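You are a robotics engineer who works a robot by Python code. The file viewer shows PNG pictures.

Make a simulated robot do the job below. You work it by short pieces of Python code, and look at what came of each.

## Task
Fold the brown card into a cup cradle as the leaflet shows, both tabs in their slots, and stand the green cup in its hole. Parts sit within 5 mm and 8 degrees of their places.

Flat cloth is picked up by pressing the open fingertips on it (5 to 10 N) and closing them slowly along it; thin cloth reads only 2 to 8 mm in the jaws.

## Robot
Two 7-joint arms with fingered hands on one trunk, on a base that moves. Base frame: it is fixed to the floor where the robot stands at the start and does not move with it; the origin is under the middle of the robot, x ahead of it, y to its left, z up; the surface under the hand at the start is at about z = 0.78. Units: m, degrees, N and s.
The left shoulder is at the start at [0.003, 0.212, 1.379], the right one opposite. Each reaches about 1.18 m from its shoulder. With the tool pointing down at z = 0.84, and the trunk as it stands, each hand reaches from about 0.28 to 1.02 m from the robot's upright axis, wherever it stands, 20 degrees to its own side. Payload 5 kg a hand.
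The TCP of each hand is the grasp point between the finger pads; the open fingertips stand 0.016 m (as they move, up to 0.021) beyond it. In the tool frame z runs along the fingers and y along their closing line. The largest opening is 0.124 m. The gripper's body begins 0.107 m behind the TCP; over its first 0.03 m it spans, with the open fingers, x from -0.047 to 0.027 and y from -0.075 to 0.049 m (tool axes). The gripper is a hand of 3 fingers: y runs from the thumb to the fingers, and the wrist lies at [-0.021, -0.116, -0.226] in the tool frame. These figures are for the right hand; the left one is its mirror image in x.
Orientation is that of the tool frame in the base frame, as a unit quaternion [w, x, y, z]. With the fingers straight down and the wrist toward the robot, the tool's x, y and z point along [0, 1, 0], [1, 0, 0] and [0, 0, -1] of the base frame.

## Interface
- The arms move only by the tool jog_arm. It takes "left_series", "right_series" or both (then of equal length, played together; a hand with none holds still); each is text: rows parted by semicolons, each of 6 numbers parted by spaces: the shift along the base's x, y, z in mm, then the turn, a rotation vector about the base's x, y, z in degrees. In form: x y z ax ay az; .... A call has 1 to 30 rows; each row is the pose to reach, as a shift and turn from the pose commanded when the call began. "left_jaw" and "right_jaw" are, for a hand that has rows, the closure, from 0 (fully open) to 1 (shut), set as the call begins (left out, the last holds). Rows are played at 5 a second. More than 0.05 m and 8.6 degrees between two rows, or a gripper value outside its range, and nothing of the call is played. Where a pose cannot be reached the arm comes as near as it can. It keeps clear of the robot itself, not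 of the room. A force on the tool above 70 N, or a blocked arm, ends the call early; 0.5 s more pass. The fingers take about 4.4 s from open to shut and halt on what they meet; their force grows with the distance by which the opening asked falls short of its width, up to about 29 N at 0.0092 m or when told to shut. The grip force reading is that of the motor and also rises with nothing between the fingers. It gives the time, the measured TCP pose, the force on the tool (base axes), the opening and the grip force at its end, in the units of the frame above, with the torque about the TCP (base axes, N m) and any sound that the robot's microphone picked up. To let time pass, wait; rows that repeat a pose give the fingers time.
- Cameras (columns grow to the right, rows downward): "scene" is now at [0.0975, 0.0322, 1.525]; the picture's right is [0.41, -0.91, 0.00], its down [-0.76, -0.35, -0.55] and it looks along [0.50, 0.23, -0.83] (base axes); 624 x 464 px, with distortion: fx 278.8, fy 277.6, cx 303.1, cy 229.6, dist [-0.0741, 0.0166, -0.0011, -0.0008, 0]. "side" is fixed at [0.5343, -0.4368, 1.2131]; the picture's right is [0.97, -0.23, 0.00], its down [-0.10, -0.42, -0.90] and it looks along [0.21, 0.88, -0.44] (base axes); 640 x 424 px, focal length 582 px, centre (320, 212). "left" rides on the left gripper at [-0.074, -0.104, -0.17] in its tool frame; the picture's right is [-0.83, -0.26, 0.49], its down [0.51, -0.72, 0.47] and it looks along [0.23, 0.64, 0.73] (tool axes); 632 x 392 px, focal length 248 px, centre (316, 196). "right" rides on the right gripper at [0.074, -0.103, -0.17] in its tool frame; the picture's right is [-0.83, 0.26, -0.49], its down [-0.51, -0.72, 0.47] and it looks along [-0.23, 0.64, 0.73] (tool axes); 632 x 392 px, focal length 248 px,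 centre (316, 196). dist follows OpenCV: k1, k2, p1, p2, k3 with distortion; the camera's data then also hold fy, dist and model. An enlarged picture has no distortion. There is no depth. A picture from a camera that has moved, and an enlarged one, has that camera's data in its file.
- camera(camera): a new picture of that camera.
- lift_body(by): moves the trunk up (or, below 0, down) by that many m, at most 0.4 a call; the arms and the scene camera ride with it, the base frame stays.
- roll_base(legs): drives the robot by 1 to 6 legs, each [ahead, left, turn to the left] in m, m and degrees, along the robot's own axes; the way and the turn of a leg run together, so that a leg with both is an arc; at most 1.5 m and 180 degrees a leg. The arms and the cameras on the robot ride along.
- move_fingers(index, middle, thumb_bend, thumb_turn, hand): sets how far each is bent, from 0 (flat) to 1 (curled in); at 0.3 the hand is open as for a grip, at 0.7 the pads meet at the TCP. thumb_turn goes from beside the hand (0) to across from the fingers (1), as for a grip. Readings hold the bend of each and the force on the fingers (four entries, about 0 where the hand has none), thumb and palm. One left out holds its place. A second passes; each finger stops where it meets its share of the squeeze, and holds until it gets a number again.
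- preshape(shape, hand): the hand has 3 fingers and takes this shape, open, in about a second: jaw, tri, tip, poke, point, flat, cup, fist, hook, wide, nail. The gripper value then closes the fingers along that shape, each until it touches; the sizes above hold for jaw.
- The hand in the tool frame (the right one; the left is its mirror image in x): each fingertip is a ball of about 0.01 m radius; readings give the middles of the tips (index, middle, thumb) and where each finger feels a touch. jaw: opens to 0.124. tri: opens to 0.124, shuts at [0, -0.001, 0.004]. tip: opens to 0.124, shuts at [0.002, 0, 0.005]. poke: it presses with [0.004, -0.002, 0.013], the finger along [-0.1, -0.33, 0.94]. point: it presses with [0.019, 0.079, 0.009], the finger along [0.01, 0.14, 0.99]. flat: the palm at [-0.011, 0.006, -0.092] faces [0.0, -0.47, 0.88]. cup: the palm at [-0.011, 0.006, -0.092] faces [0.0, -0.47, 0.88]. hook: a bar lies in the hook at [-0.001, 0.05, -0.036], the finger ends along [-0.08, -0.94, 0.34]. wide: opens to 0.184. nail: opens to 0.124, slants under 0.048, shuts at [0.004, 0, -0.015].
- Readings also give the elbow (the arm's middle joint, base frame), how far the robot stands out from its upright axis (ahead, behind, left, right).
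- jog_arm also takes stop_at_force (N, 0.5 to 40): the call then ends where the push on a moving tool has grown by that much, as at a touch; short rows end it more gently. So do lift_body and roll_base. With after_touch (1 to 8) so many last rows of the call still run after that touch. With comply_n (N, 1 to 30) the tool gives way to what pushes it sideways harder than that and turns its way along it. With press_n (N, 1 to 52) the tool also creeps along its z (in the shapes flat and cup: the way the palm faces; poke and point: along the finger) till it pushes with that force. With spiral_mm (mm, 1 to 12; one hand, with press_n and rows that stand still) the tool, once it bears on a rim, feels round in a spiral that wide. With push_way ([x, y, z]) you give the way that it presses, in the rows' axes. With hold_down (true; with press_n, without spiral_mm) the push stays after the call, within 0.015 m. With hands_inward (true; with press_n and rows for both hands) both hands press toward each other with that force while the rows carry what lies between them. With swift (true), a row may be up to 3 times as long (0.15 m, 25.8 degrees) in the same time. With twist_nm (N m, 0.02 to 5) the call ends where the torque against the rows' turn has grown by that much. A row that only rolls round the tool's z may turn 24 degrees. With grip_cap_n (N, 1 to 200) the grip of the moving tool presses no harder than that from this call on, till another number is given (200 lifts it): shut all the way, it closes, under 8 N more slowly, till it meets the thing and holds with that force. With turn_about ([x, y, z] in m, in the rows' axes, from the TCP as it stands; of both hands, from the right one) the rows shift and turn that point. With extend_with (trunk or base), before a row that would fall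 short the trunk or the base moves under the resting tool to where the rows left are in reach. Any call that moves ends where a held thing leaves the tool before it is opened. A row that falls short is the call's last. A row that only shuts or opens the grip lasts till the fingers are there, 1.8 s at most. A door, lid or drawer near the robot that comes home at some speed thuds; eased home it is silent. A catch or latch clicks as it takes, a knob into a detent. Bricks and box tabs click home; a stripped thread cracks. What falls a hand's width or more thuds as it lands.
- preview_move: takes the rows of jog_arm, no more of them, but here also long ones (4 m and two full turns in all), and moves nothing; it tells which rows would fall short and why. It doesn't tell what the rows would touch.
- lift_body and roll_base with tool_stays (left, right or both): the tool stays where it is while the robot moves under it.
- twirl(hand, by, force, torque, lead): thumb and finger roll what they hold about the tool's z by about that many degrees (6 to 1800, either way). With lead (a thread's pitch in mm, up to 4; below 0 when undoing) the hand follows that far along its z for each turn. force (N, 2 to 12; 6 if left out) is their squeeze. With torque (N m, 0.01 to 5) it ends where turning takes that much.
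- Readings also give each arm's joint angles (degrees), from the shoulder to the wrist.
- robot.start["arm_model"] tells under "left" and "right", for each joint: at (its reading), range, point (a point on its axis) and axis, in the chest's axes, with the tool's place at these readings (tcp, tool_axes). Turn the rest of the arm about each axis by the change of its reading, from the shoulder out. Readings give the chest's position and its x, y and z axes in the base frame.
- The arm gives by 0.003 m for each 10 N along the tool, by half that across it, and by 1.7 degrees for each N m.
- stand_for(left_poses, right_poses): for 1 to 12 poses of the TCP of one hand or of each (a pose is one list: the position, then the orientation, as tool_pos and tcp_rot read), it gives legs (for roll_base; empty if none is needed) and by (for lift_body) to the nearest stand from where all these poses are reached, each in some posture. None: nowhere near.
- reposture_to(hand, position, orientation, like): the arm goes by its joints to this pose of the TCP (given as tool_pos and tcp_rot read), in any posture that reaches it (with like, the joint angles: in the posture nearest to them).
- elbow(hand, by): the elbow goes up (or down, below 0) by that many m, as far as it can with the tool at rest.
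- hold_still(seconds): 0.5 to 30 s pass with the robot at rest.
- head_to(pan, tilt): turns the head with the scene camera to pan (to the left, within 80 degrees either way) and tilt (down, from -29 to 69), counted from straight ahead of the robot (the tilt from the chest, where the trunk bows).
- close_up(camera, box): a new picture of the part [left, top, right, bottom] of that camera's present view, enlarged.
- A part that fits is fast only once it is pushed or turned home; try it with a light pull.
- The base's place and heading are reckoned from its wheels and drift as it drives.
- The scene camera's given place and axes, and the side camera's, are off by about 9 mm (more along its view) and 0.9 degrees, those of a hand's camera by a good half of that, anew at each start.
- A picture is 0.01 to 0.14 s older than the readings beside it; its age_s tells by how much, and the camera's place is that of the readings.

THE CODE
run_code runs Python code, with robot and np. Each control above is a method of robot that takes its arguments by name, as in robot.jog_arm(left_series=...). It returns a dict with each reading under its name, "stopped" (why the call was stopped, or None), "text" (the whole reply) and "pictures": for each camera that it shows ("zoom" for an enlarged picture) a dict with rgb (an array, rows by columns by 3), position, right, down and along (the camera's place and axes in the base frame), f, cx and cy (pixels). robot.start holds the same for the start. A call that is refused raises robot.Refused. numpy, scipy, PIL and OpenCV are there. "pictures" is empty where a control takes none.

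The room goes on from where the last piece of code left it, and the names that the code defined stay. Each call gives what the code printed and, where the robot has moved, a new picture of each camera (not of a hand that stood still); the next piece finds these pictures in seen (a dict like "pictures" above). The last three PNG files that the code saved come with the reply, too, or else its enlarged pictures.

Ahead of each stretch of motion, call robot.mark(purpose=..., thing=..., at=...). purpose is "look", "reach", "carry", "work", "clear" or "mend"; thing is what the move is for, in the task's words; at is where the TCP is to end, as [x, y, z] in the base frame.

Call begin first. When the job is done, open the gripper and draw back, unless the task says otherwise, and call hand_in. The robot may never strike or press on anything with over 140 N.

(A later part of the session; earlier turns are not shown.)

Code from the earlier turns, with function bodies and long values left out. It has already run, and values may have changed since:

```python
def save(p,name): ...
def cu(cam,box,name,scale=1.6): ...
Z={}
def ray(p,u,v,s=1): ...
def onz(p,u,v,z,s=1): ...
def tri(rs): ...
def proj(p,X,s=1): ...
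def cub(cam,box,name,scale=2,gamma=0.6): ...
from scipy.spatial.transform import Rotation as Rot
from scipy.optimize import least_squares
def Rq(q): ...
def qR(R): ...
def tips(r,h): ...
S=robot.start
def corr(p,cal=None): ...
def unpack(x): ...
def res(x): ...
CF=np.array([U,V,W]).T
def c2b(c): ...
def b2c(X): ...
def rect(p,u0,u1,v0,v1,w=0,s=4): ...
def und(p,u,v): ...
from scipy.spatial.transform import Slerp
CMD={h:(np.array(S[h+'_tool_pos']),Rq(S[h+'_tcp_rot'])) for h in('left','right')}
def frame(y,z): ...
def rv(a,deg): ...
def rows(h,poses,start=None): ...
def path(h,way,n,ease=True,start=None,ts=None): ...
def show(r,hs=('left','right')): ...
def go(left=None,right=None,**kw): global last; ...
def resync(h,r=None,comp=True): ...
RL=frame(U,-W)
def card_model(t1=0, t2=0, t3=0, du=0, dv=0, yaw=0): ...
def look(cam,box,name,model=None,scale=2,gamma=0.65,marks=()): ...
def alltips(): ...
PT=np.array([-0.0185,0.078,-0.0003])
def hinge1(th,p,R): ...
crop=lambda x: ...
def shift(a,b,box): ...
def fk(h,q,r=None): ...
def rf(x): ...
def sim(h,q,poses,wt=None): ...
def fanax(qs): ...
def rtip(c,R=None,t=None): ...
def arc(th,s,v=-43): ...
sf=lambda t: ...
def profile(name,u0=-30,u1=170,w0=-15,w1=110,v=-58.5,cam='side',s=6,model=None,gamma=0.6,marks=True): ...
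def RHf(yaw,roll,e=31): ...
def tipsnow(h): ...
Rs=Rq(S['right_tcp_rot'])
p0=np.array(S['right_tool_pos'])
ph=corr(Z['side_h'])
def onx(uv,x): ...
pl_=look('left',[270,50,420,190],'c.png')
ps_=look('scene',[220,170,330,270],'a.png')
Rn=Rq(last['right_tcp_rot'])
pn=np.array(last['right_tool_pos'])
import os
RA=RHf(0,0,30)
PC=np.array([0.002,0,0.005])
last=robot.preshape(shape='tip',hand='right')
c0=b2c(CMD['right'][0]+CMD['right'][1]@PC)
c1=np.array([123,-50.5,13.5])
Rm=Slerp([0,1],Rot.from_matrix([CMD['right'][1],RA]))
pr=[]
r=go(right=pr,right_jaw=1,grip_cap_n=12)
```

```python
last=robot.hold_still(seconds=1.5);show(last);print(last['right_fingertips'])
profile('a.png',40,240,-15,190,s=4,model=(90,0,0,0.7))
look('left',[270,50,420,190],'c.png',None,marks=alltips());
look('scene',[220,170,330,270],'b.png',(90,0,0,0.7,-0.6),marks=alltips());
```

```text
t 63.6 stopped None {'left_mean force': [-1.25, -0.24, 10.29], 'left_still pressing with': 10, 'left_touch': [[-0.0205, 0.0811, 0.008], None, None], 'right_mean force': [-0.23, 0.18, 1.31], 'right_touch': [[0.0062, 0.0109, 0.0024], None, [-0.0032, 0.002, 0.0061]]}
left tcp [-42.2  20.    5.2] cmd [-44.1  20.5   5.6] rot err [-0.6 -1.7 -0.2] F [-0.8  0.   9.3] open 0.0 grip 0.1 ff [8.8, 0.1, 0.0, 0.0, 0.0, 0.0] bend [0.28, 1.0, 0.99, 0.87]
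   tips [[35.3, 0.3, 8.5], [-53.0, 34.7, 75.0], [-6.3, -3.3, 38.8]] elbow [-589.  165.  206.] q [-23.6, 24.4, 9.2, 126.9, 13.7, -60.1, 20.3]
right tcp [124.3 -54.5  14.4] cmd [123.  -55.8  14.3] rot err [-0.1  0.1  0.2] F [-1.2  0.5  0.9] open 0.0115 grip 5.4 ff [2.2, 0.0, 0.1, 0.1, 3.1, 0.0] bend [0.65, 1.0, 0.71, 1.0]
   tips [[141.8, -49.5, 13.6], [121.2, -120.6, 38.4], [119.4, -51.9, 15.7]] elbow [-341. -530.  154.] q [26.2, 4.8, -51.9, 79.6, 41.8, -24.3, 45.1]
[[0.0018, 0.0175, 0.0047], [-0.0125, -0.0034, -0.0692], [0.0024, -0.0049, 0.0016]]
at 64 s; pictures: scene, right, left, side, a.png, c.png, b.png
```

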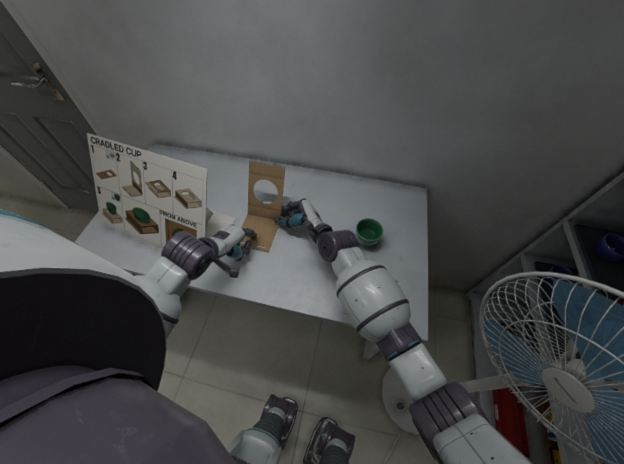

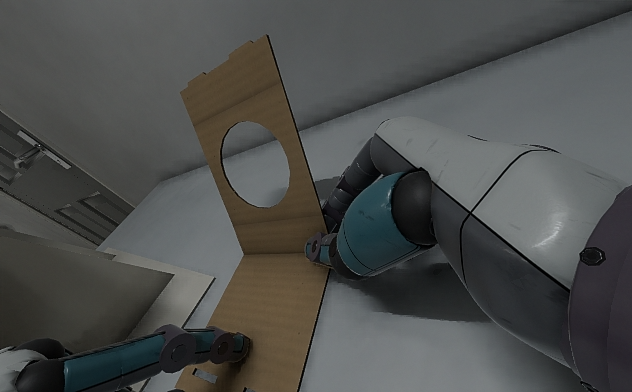

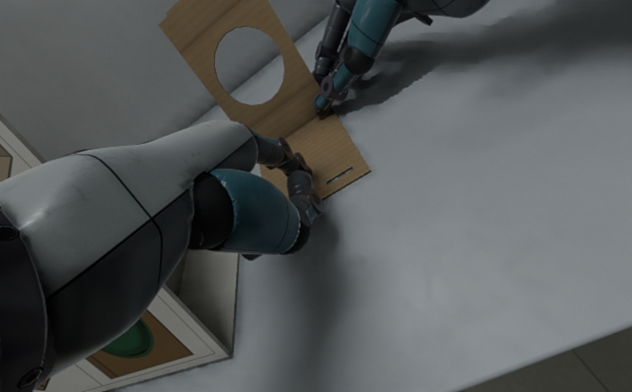

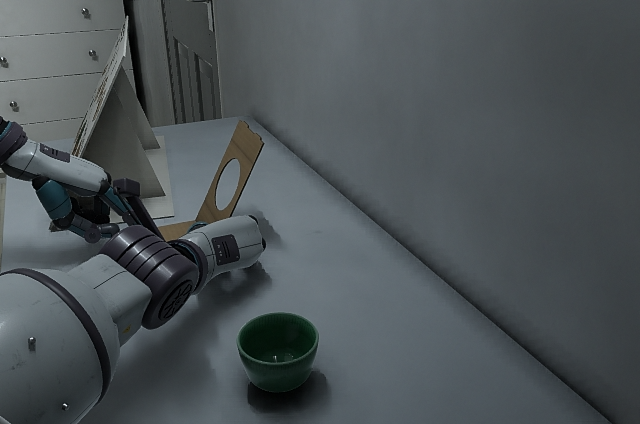

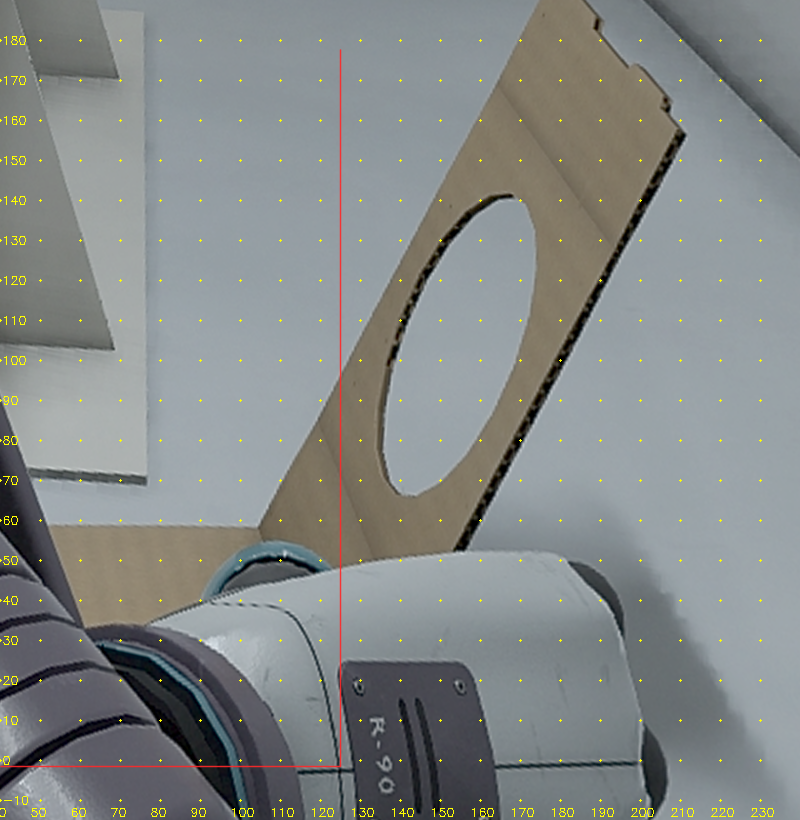

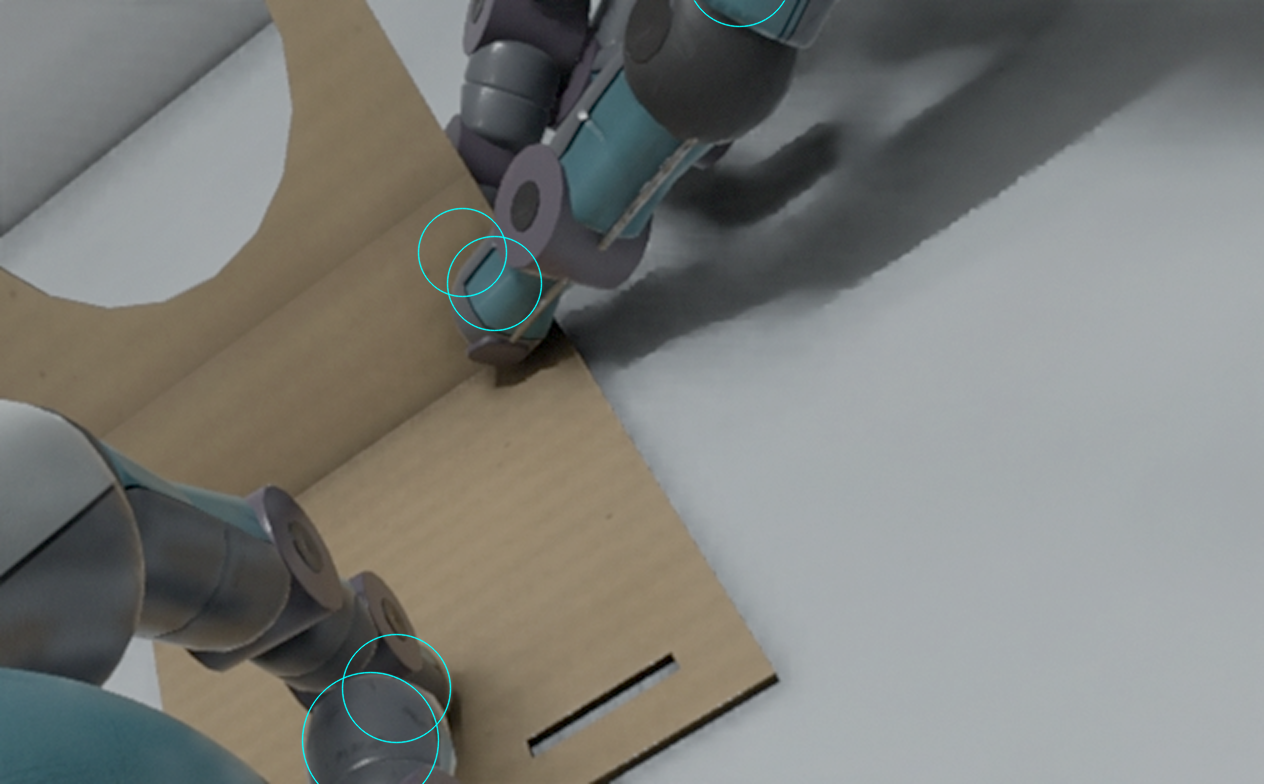

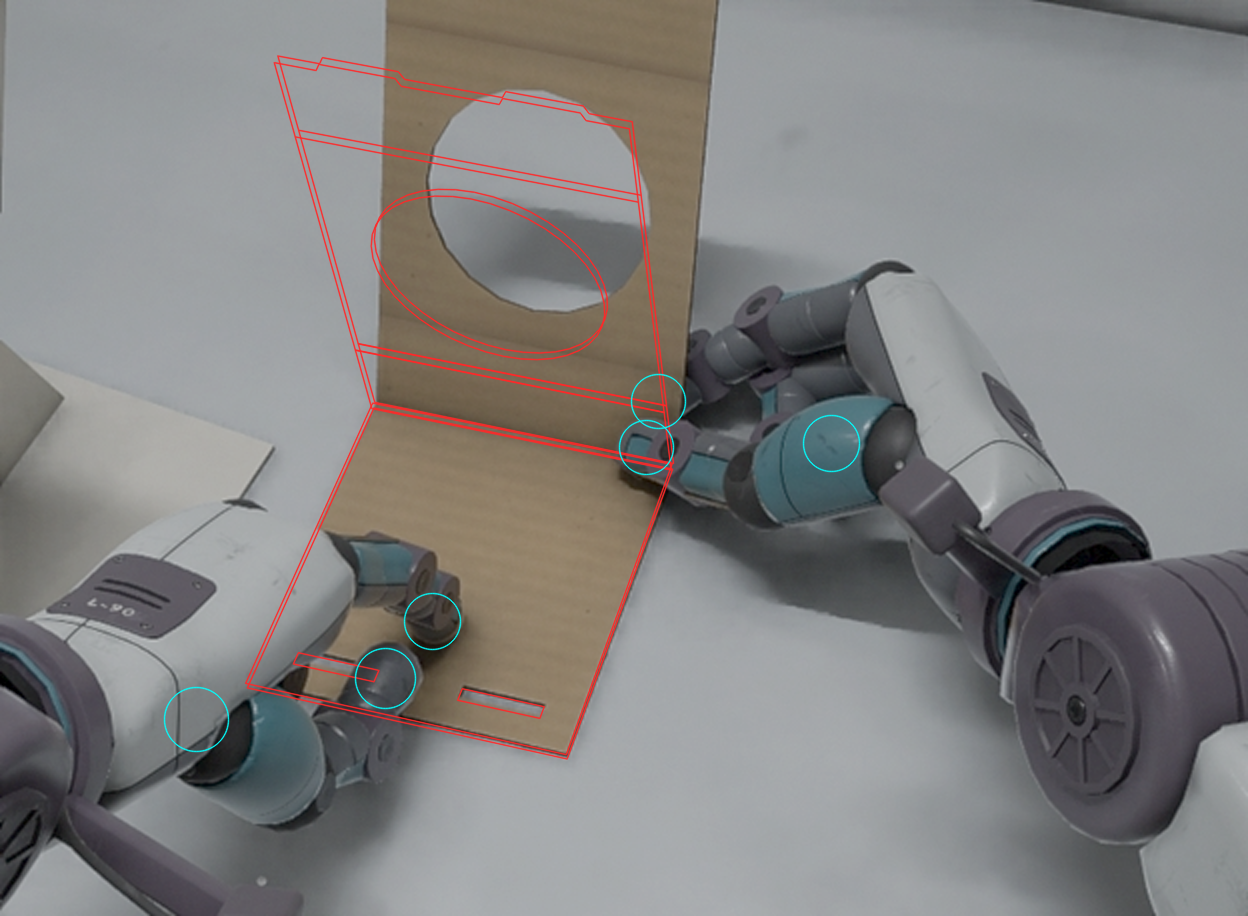

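```python
pr=path('right',[(CMD['right'][0]+CF@np.array([-7,0,-0.5])/1000,RA)],6)
robot.mark(purpose='work',thing='brown card',at=pr[-1][0].tolist())
r=go(right=pr);print(r['right_fingertips'])
profile('a.png',40,240,-15,190,s=4,model=(90,0,0,0.7))
look('scene',[220,170,330,270],'b.png',(90,0,0,0.7,-0.6),marks=alltips());
```

```text
t 65.3 stopped None {'left_still pressing with': 10, 'left_touch': [[-0.0203, 0.0814, 0.0063], None, None], 'right_touch': [[0.0036, 0.0096, 0.0037], None, [0.0003, 0.0064, 0.0029]], "right joints allow a turn about the tool's z of": [180.0, -10.0]}
left tcp [-41.7  19.8   5.4] cmd [-44.1  20.5   5.6] rot err [-0.5 -1.7 -0.2] F [-1.   0.7 10.7] open 0.1189 grip 0.1 ff [10.0, 0.0, 0.0, 0.0, 0.1, 0.1] bend [0.28, 1.0, 0.99, 0.87]
   tips [[35.8, 0.1, 8.8], [-52.7, 34.5, 75.2], [-5.9, -3.5, 39.0]] elbow [-589.  165.  206.] q [-23.6, 24.4, 9.2, 126.9, 13.7, -60.0, 20.3]
right tcp [117.9 -54.3  14.5] cmd [116.  -55.8  13.8] rot err [ 0.1 -0.1  0.2] F [ 2.8 -0.6  2.1] open 0.0093 grip 12.3 ff [7.8, 0.1, 0.0, 0.1, 5.5, 0.0] bend [0.65, 1.0, 0.71, 1.0]
   tips [[134.7, -49.3, 13.8], [116.2, -122.7, 38.7], [116.3, -51.8, 15.4]] elbow [-348. -527.  147.] q [25.3, 4.9, -51.6, 80.5, 40.9, -24.4, 45.4]
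[[0.0018, 0.0168, 0.0047], [-0.0132, -0.0019, -0.0713], [0.002, -0.0016, 0.0017]]
at 65 s; pictures: scene, right, left, side, a.png, b.png
```

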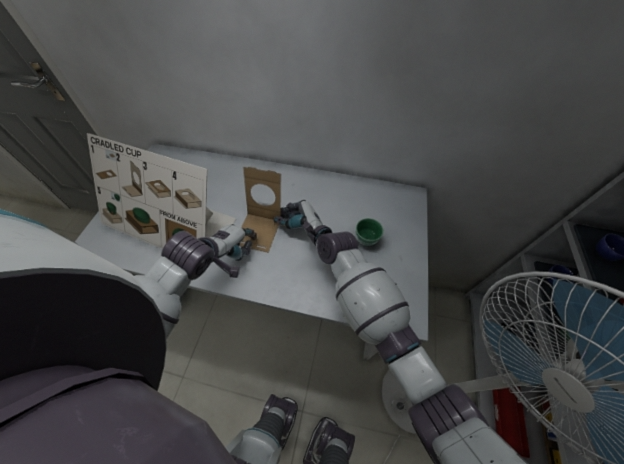

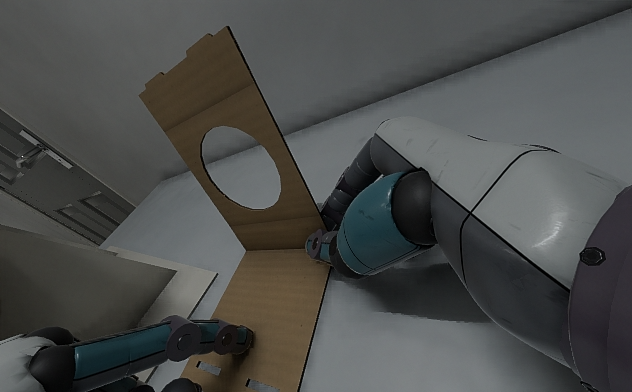

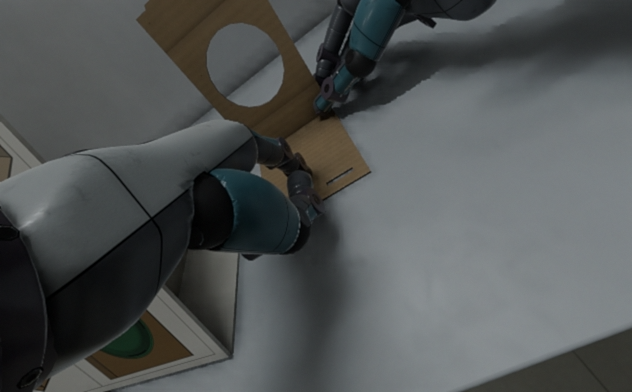

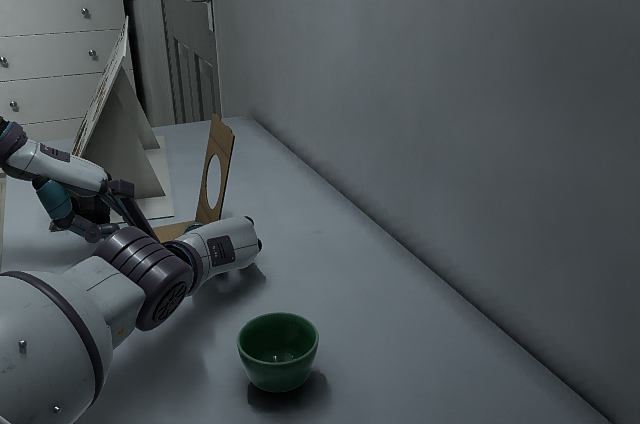

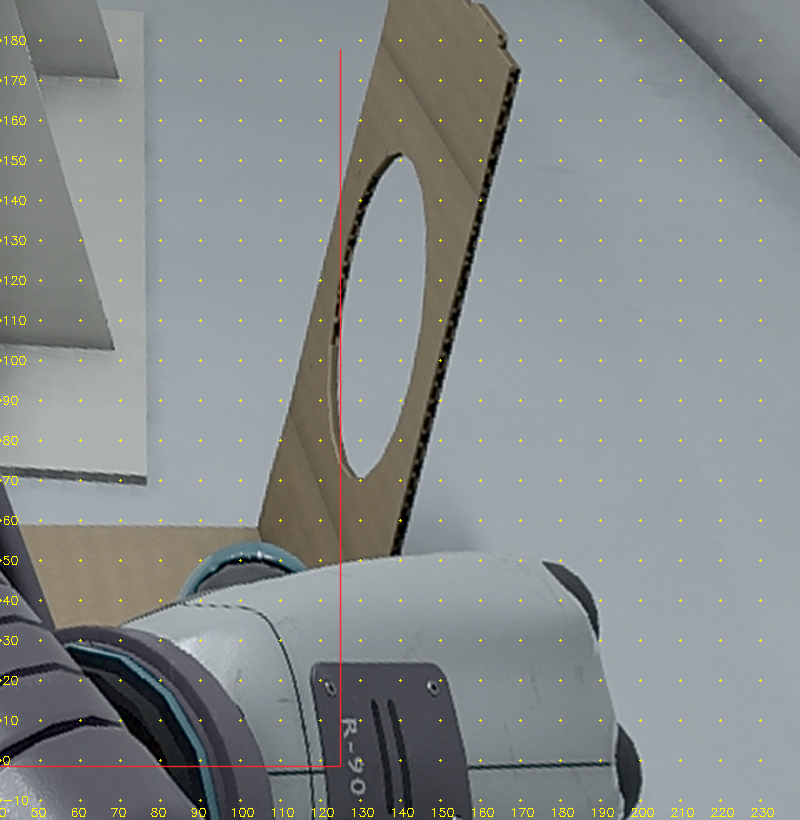

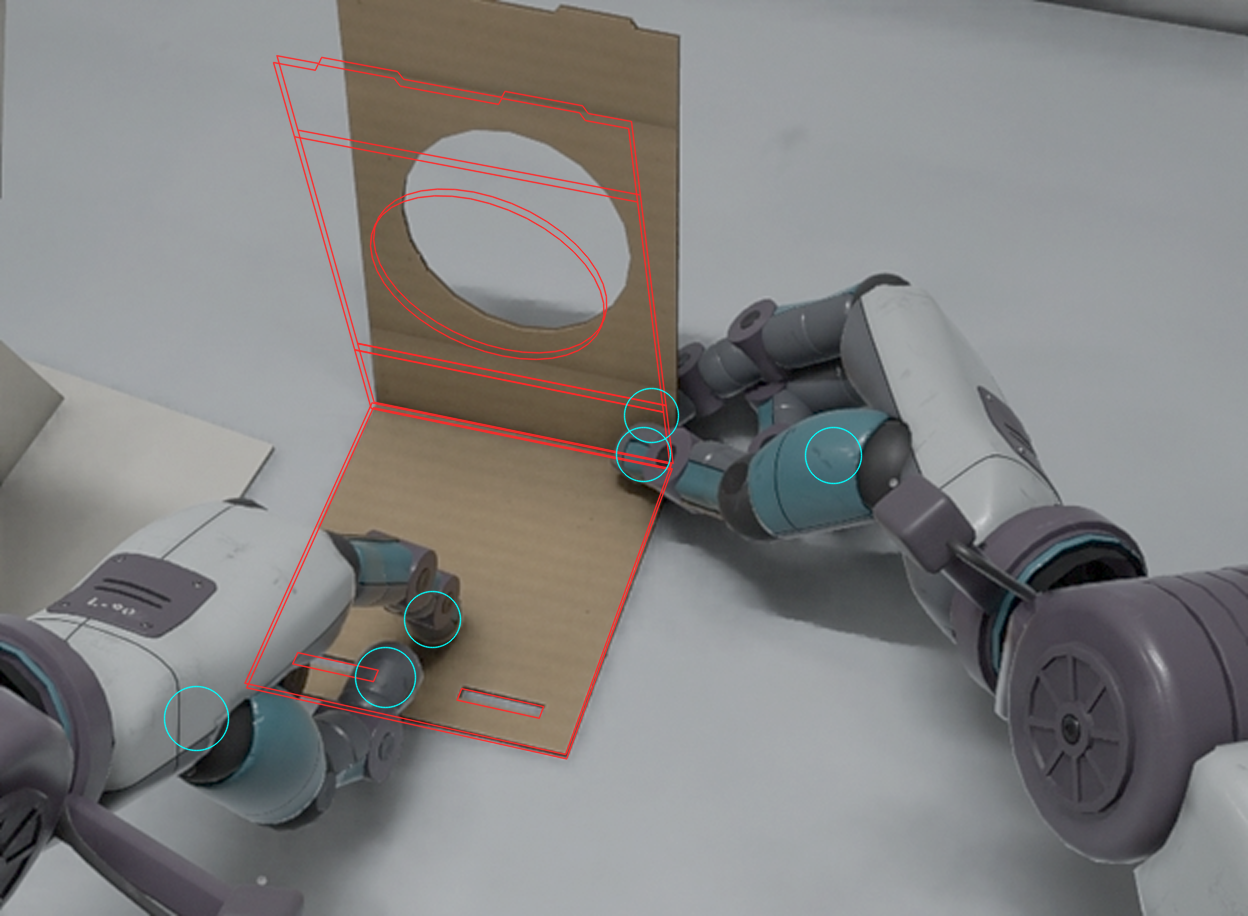

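```python
def sh(h,c): return (CMD[h][0]+CF@np.array(c)/1000,CMD[h][1])
pr=[sh('right',c) for c in([-1,0,0],[-2.3,0,0],[-3.4,0,-0.3],[-3.6,0,-1.2],[-3.6,0,-2.0],[-3.6,0,-2.4])]
robot.mark(purpose='work',thing='brown card',at=pr[-1][0].tolist())
r=go(right=pr,grip_cap_n=20,right_jaw=1);print(r['right_fingertips'])
profile('a.png',40,240,-15,190,s=4,model=(90,0,0,0.7))
def ltip(c,R=None):
    R=RL if R is None else R;return (c2b(c)-R@PT,R)
resync('left')
pl=path('left',[ltip([42,-3,35]),ltip([75,-20,130]),ltip([112,-33,200]),ltip([148,-36,203]),ltip([156,-36,172])],18)
def arc2(phi,S_,h2=(125,33.5),v=-36,o=10):
    t=np.radians(phi);return [h2[0]+S_*np.cos(t)+o*np.sin(t),v,h2[1]+S_*np.sin(t)-o*np.cos(t)]
print(robot.preview_move(left_series=rows('left',pl+[ltip(arc2(f,135)) for f in range(90,190,10)]+[ltip([2,-36,14])]))['text'])
```

```text
t 66.5 stopped None {'left_still pressing with': 10, 'left_touch': [[-0.0198, 0.0795, 0.0078], None, None], 'right_touch': [[0.003, 0.0101, 0.0032], None, [0.001, 0.0073, 0.0024]], "right joints allow a turn about the tool's z of": [180.0, -130.0]}
left tcp [-41.9  19.8   5.4] cmd [-44.1  20.5   5.6] rot err [-0.5 -1.7 -0.2] F [-0.2 -0.2 10.2] open 0.1189 grip 0.0 ff [10.3, 0.0, 0.0, 0.0, 0.0, 0.0] bend [0.28, 1.0, 0.99, 0.87]
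   tips [[35.6, -0.0, 8.8], [-52.9, 34.4, 75.2], [-6.1, -3.6, 39.0]] elbow [-589.  165.  206.] q [-23.6, 24.4, 9.2, 126.9, 13.7, -60.0, 20.3]
right tcp [115.2 -54.9  13.4] cmd [112.4 -55.8  11.4] rot err [ 0.3 -0.1  0. ] F [4.8 1.8 6.9] open 0.0091 grip 20.0 ff [17.3, 0.0, 0.0, 0.1, 13.0, 0.1] bend [0.66, 1.0, 0.71, 1.0]
   tips [[130.9, -50.3, 14.1], [112.8, -122.9, 37.2], [114.4, -52.5, 14.7]] elbow [-350. -531.  149.] q [24.9, 5.0, -51.6, 80.7, 40.8, -24.0, 45.3]
[[0.0028, 0.0157, 0.0037], [-0.013, -0.0024, -0.0709], [0.0023, -0.0008, 0.0014]]
every row is in reach
left fingertips at the last pose, as now bent (base frame): [[0.432, 0.322, 0.794], [0.34, 0.339, 0.863], [0.392, 0.311, 0.826]]
at 67 s; pictures: scene, side, a.png
```

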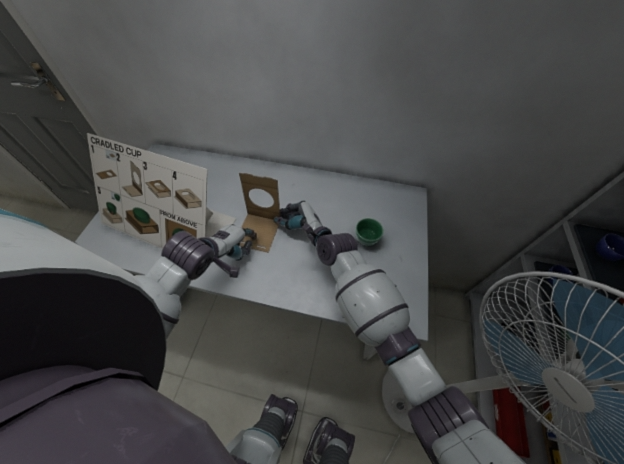

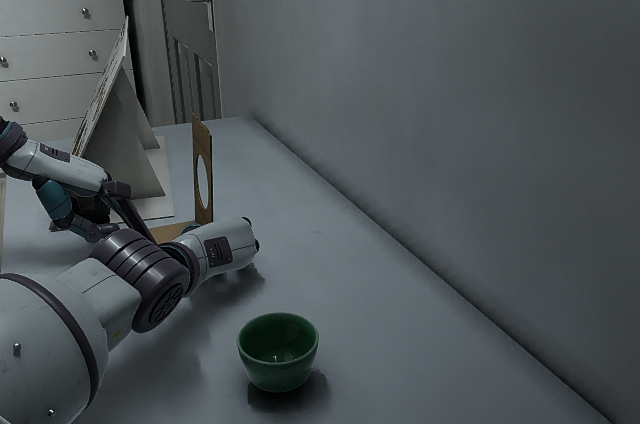

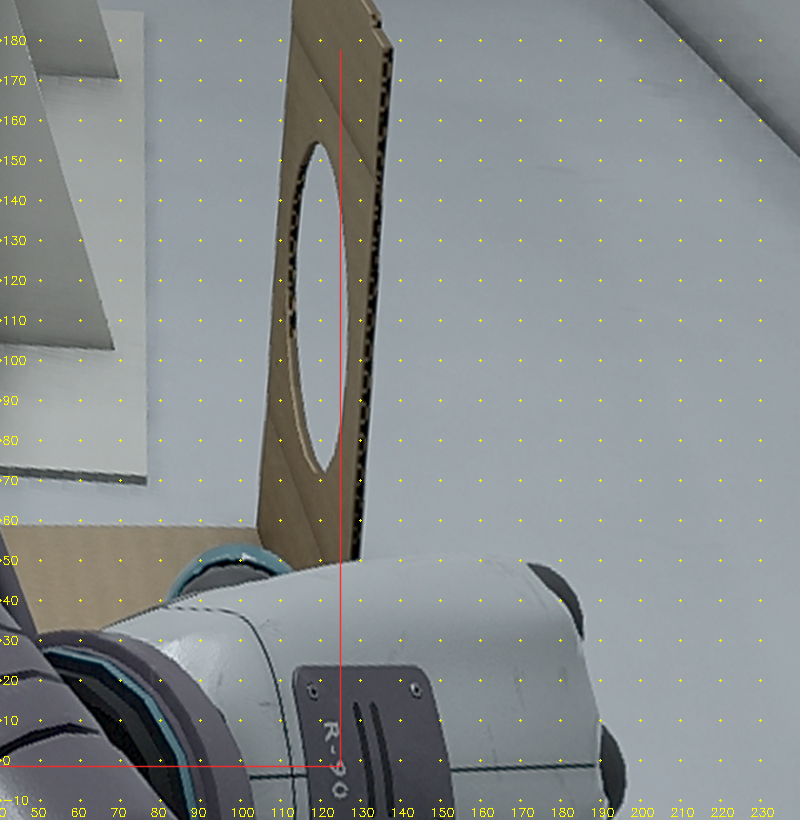

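```python
pl=path('left',[ltip([42,-3,35]),ltip([78,-20,130]),ltip([116,-33,198]),ltip([150,-36,202]),ltip([166,-36,194])],16)
robot.mark(purpose='reach',thing='brown card',at=pl[-1][0].tolist())
r=go(left=pl)
profile('a.png',40,240,-15,220,s=4,model=(86,0,0,0.7))
look('scene',[200,140,330,270],'b.png',(86,0,0,0.7,-0.6),marks=alltips());
```

```text
t 70.8 stopped None {'right_touch': [[0.003, 0.0099, 0.0023], None, [0.0003, 0.0067, 0.0013]], "left joints allow a turn about the tool's z of": [230.0, -110.0]}
left tcp [ 85.  -16.8 191.3] cmd [ 88.  -17.5 193.7] rot err [-0.1 -0.2 -0.3] F [ 0.9  0.4 -0.1] open 0.1189 grip 0.1 ff [0.0, 0.1, 0.1, 0.0, 0.0, 0.0] bend [0.28, 1.0, 0.99, 0.87]
   tips [[161.6, -36.3, 191.7], [75.9, -2.6, 261.5], [121.7, -40.4, 223.8]] elbow [-370.  179.  192.] q [5.2, 31.7, 4.7, 129.9, 21.9, -90.8, 24.6]
right tcp [114.4 -54.9  12.7] cmd [112.4 -55.8  11.4] rot err [ 0.2 -0.   0. ] F [ 0.4 -0.4  7.1] open 0.0092 grip 19.7 ff [15.3, 0.0, 0.1, 0.1, 16.3, 0.1] bend [0.66, 1.0, 0.71, 1.0]
   tips [[130.1, -50.3, 13.3], [112.0, -122.9, 36.7], [113.6, -52.5, 14.0]] elbow [-347. -531.  152.] q [24.9, 5.1, -51.6, 80.9, 40.8, -24.2, 45.3]
at 71 s; pictures: scene, left, side, a.png, b.png
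```

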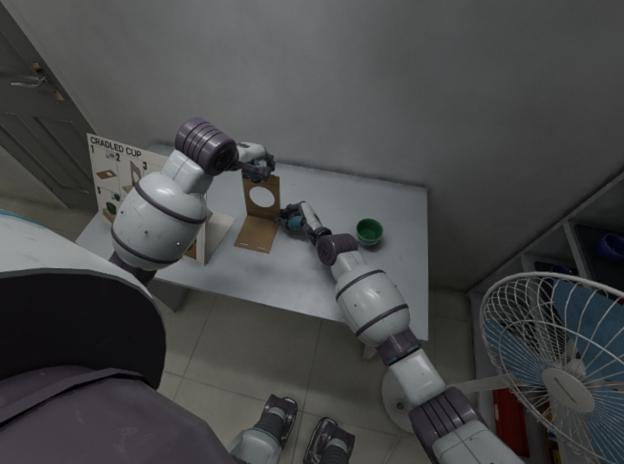

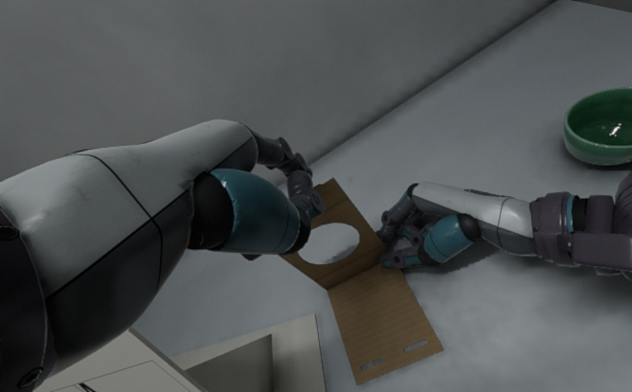

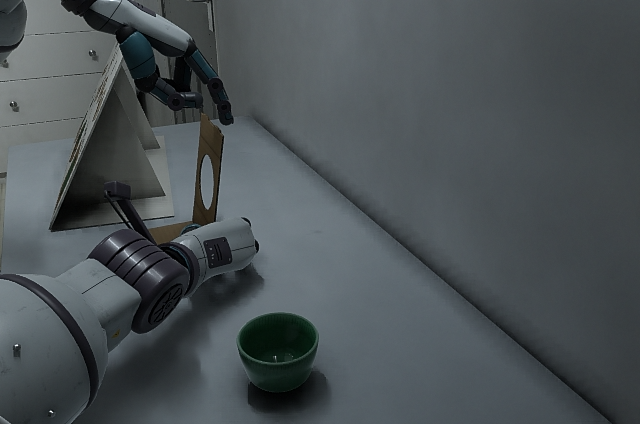

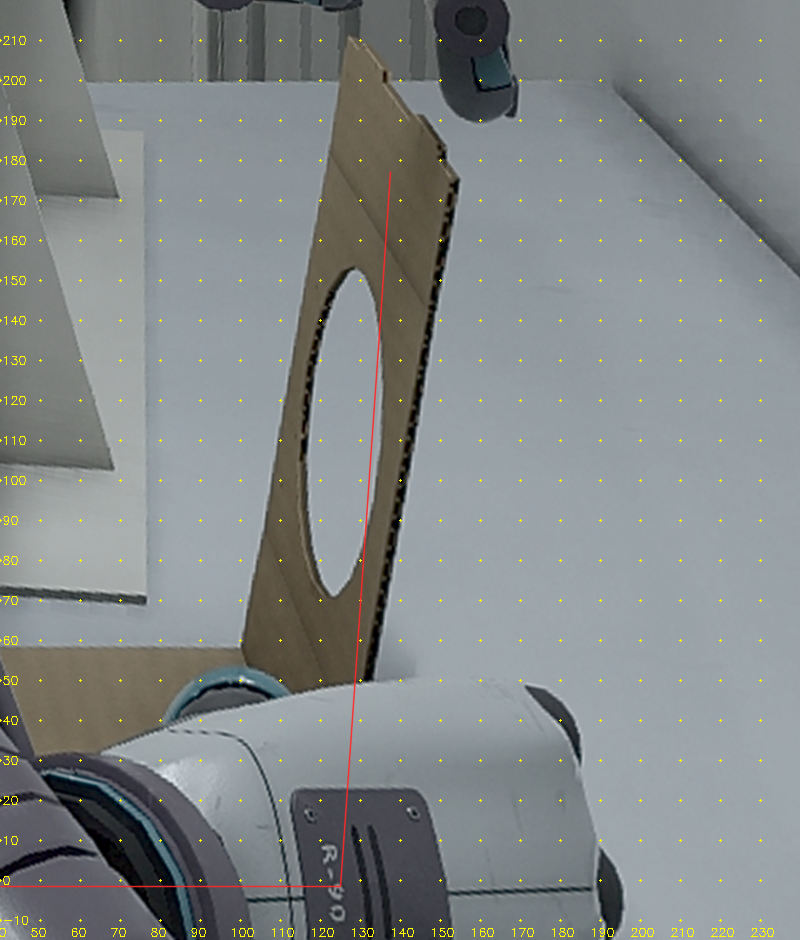

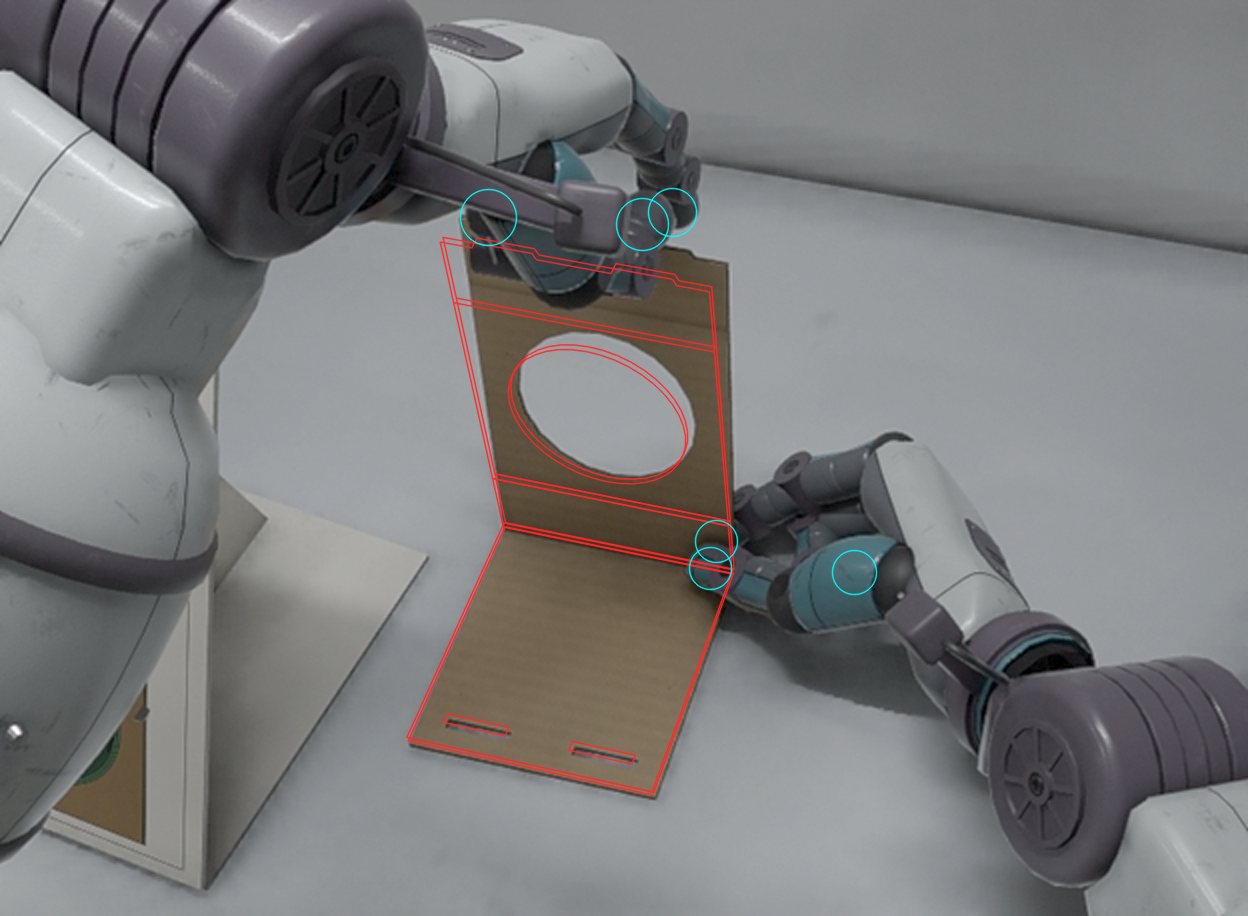

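```python
resync('left',comp=False)
fs=[80,83,87,92,97,103,109,115,121,127,133,139,145,151,157,162,167,171,174,176]
pl=[ltip([167,-36,186]),ltip([168,-36,175])]+[ltip(arc2(f,134,(np.interp(f,[80,100],[130,123]),33.5))) for f in fs]
robot.mark(purpose='work',thing='brown card',at=pl[-1][0].tolist())
r=go(left=pl)
look('scene',[200,170,330,280],'b.png',(90,86,0,-1,-0.6),marks=alltips());
look('right',[100,150,420,392],'a.png',(90,86,0,-1,-0.6),marks=alltips());
look('left',[200,50,420,250],'c.png',(90,86,0,-1,-0.6),marks=alltips());
```

```text
t 75.7 stopped None {'left_touch': [[-0.0194, 0.0768, 0.0085], None, None], 'right_touch': [[0.0033, 0.0073, 0.0037], None, [0.0026, 0.0047, 0.0024]], "left joints allow a turn about the tool's z of": [250.0, -50.0]}
left tcp [-87.1 -17.7  53.6] cmd [-88.  -17.5  52.5] rot err [-0.  -0.3 -0.2] F [-0.6  0.8  0.7] open 0.1189 grip 0.1 ff [0.7, 0.0, 0.1, 0.1, 0.0, 0.0] bend [0.29, 1.0, 0.99, 0.87]
   tips [[-10.4, -37.1, 54.1], [-96.3, -3.7, 123.8], [-50.4, -41.4, 86.2]] elbow [-613.  162.  213.] q [-26.5, 23.7, 7.2, 137.0, 9.8, -68.4, 24.0]
right tcp [112.9 -54.3  12.8] cmd [112.4 -55.8  11.4] rot err [ 0.3 -0.1  0. ] F [-1.6 -0.1  7.6] open 0.0084 grip 19.9 ff [16.0, 0.0, 0.2, 0.0, 17.3, 0.0] bend [0.68, 1.0, 0.7, 1.0]
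   tips [[128.6, -49.7, 13.4], [110.5, -122.3, 36.6], [109.9, -50.9, 13.4]] elbow [-350. -533.  152.] q [24.9, 5.2, -51.6, 80.9, 40.9, -24.1, 45.3]
at 76 s; pictures: scene, left, side, b.png, a.png, c.png
```

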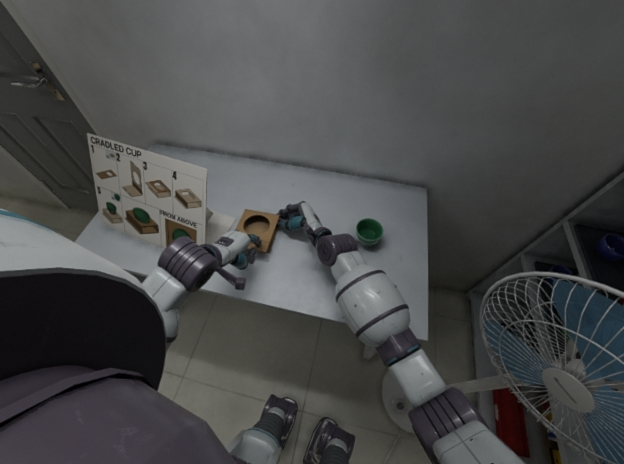

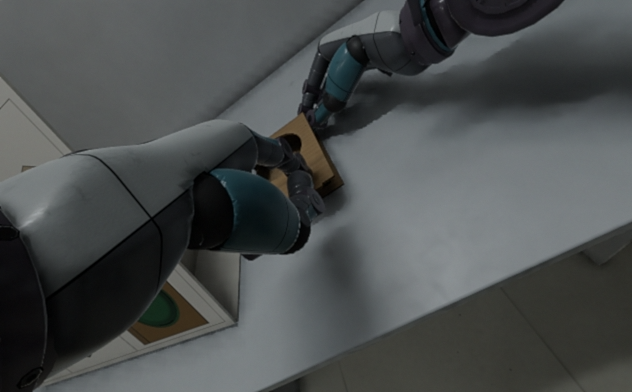

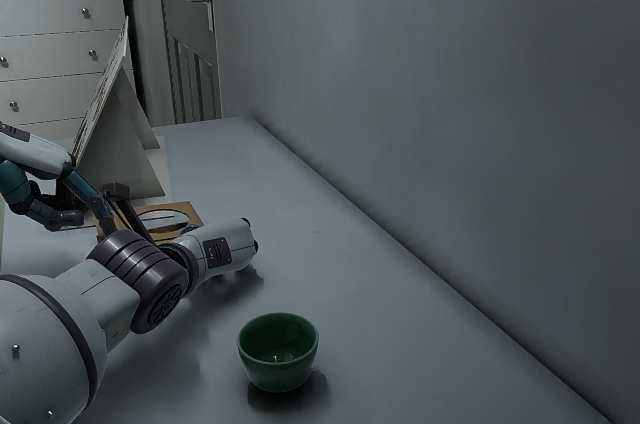

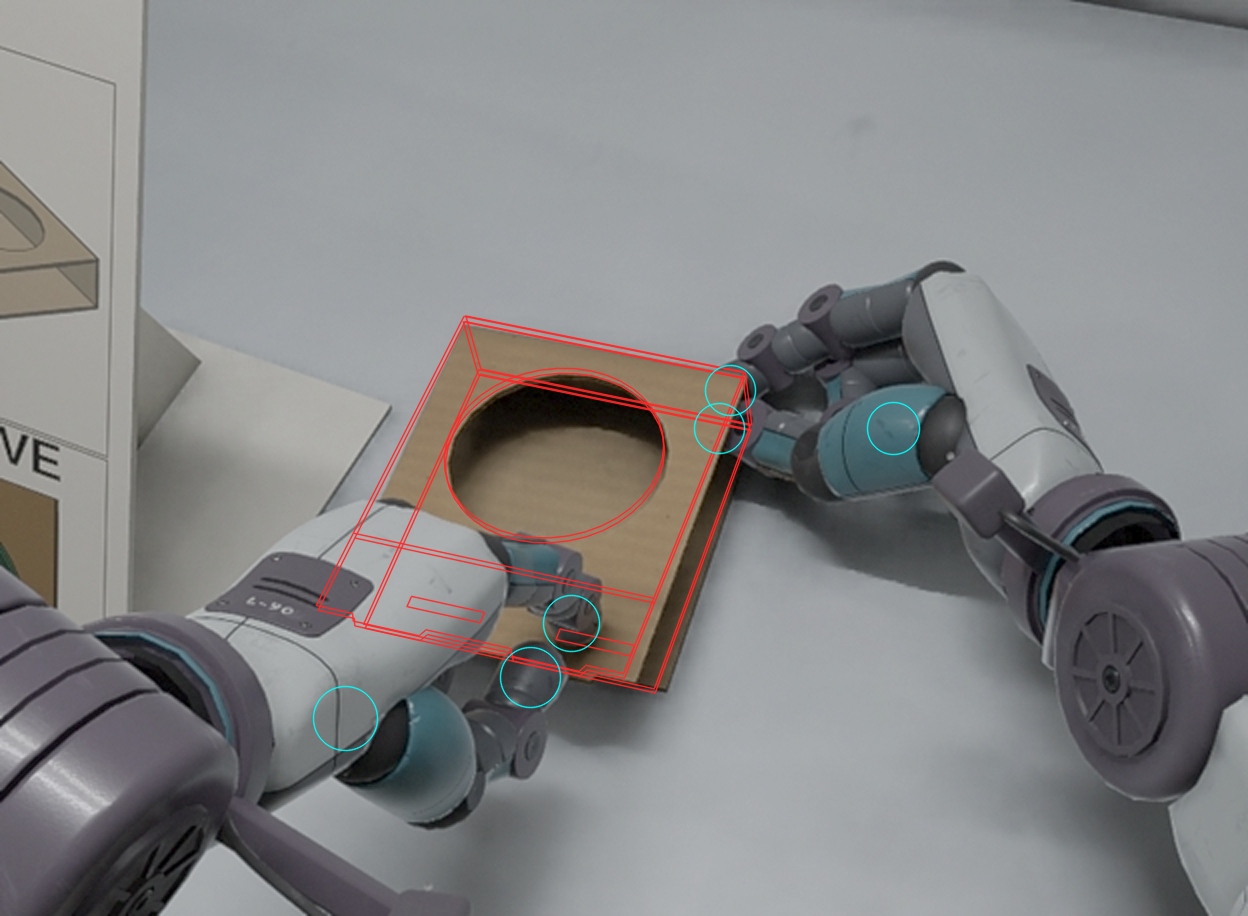

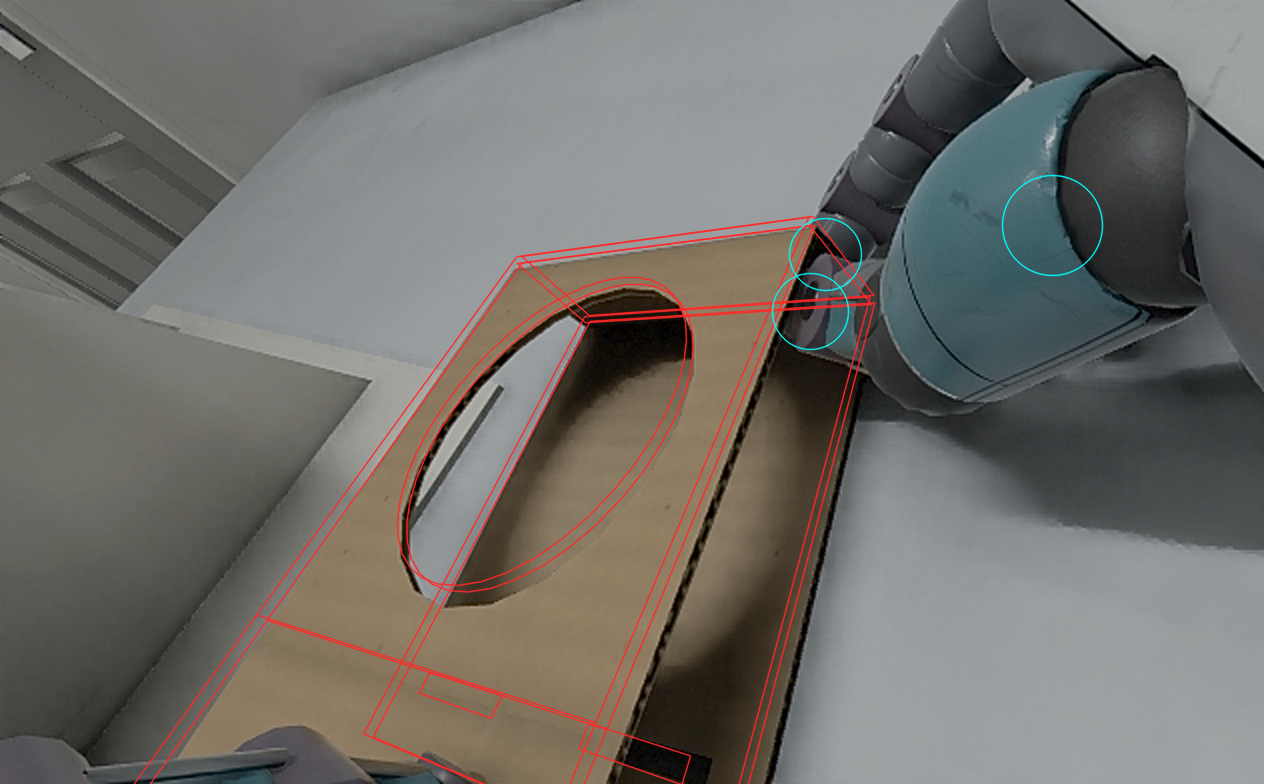

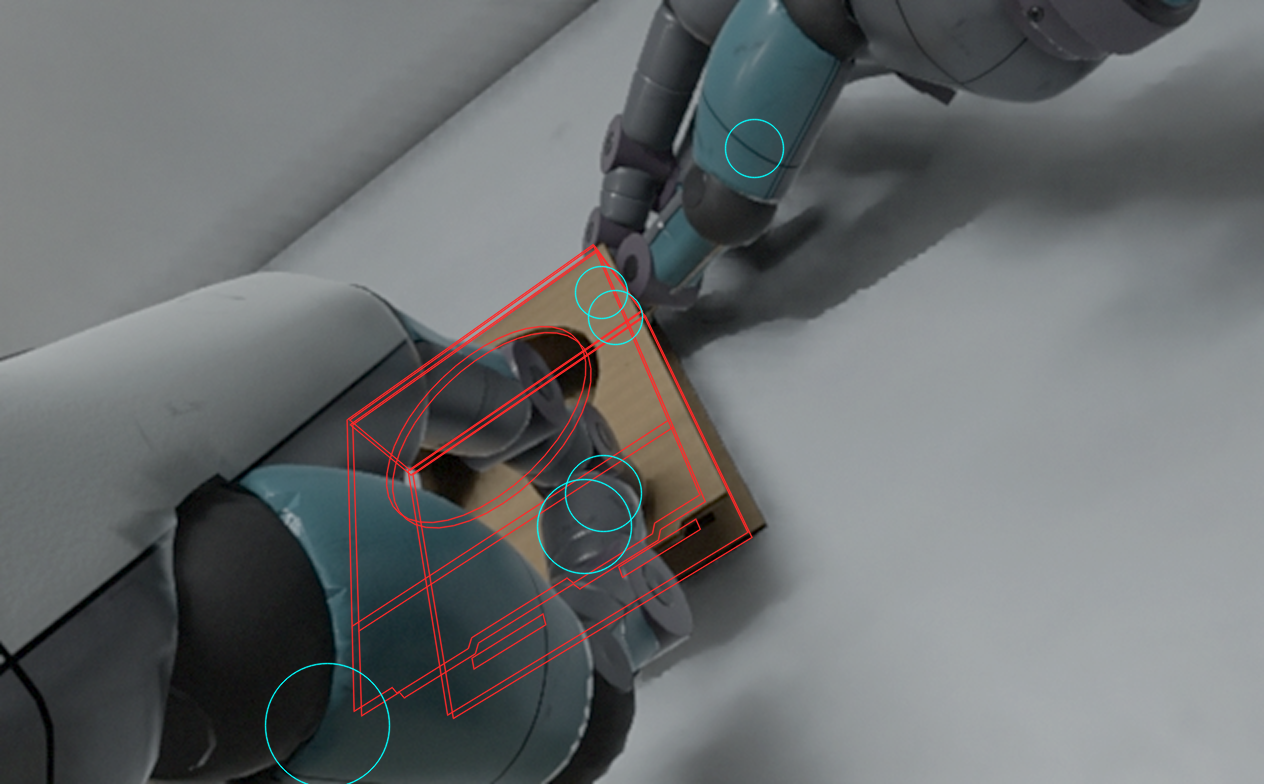

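```python
def mp(m,panel,s,v,n):
    f=card_model(*m[:3])[1][panel];return rv([0,0,1],m[5])@f(s,v,n)+[m[3],m[4],0]
def fit(obs,m0,sig=(8,8,8,5,5,3)):
    m0=np.array(m0,float)
    def rs(m):
        o=list((m-m0)/np.array(sig))
        for ob in obs:
            p,uv=ob[0],np.array(ob[1],float)
            a=proj(p,c2b(mp(m,*ob[2])),2);sc=2*p['f']/1000/((c2b(mp(m,*ob[2]))-p['position'])@p['along'])
            if len(ob)==3: o+=list((a-uv)/sc)
            else:
                b=proj(p,c2b(mp(m,*ob[3])),2);d=(b-a)/np.linalg.norm(b-a);o.append((d[0]*(uv-a)[1]-d[1]*(uv-a)[0])/sc)
        return o
    s=least_squares(rs,m0);print(s.x.round(1),np.round(s.fun[6:],1));return s.x
ps=look('scene',[200,170,330,280],'b.png');pr_=look('right',[100,150,420,392],'a.png');pl_=look('left',[200,50,420,250],'c.png')
hw=57.9
M=fit([(ps,(665,690),(0,0,-hw,1.5)),(ps,(636,682),(3,33.5,-hw,-1.5)),(ps,(462,323),(2,0,hw,-1.5)),(ps,(745,376),(2,0,-hw,-1.5)),
(pr_,(518,268),(2,0,hw,-1.5)),(pr_,(814,226),(2,0,-hw,-1.5)),(pr_,(711,758),(0,16,-44.8,1.5)),
(pl_,(766,523),(0,0,-hw,1.5)),(pl_,(724,490),(3,33.5,-hw,-1.5)),(pl_,(603,245),(2,0,-hw,-1.5))],(93,82,2,-1,-3,1.5),(8,8,0.5,5,5,3))
look('scene',[200,170,330,280],'b.png',M);look('right',[100,150,420,392],'a.png',M);look('side',[80,170,230,270],'c.png',M);
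```

```text
[94.  81.9  2.  -1.8 -5.6  1.3] [ 0.8  0.1  0.1  0.3  1.2  1.2  1.1  0.7 -1.4 -0.2  0.  -1.  -0.5  0.4 -1.5 -0.2 -0.6  0.2 -1.3 -0.6]
at 76 s; pictures: b.png, a.png, c.png
```

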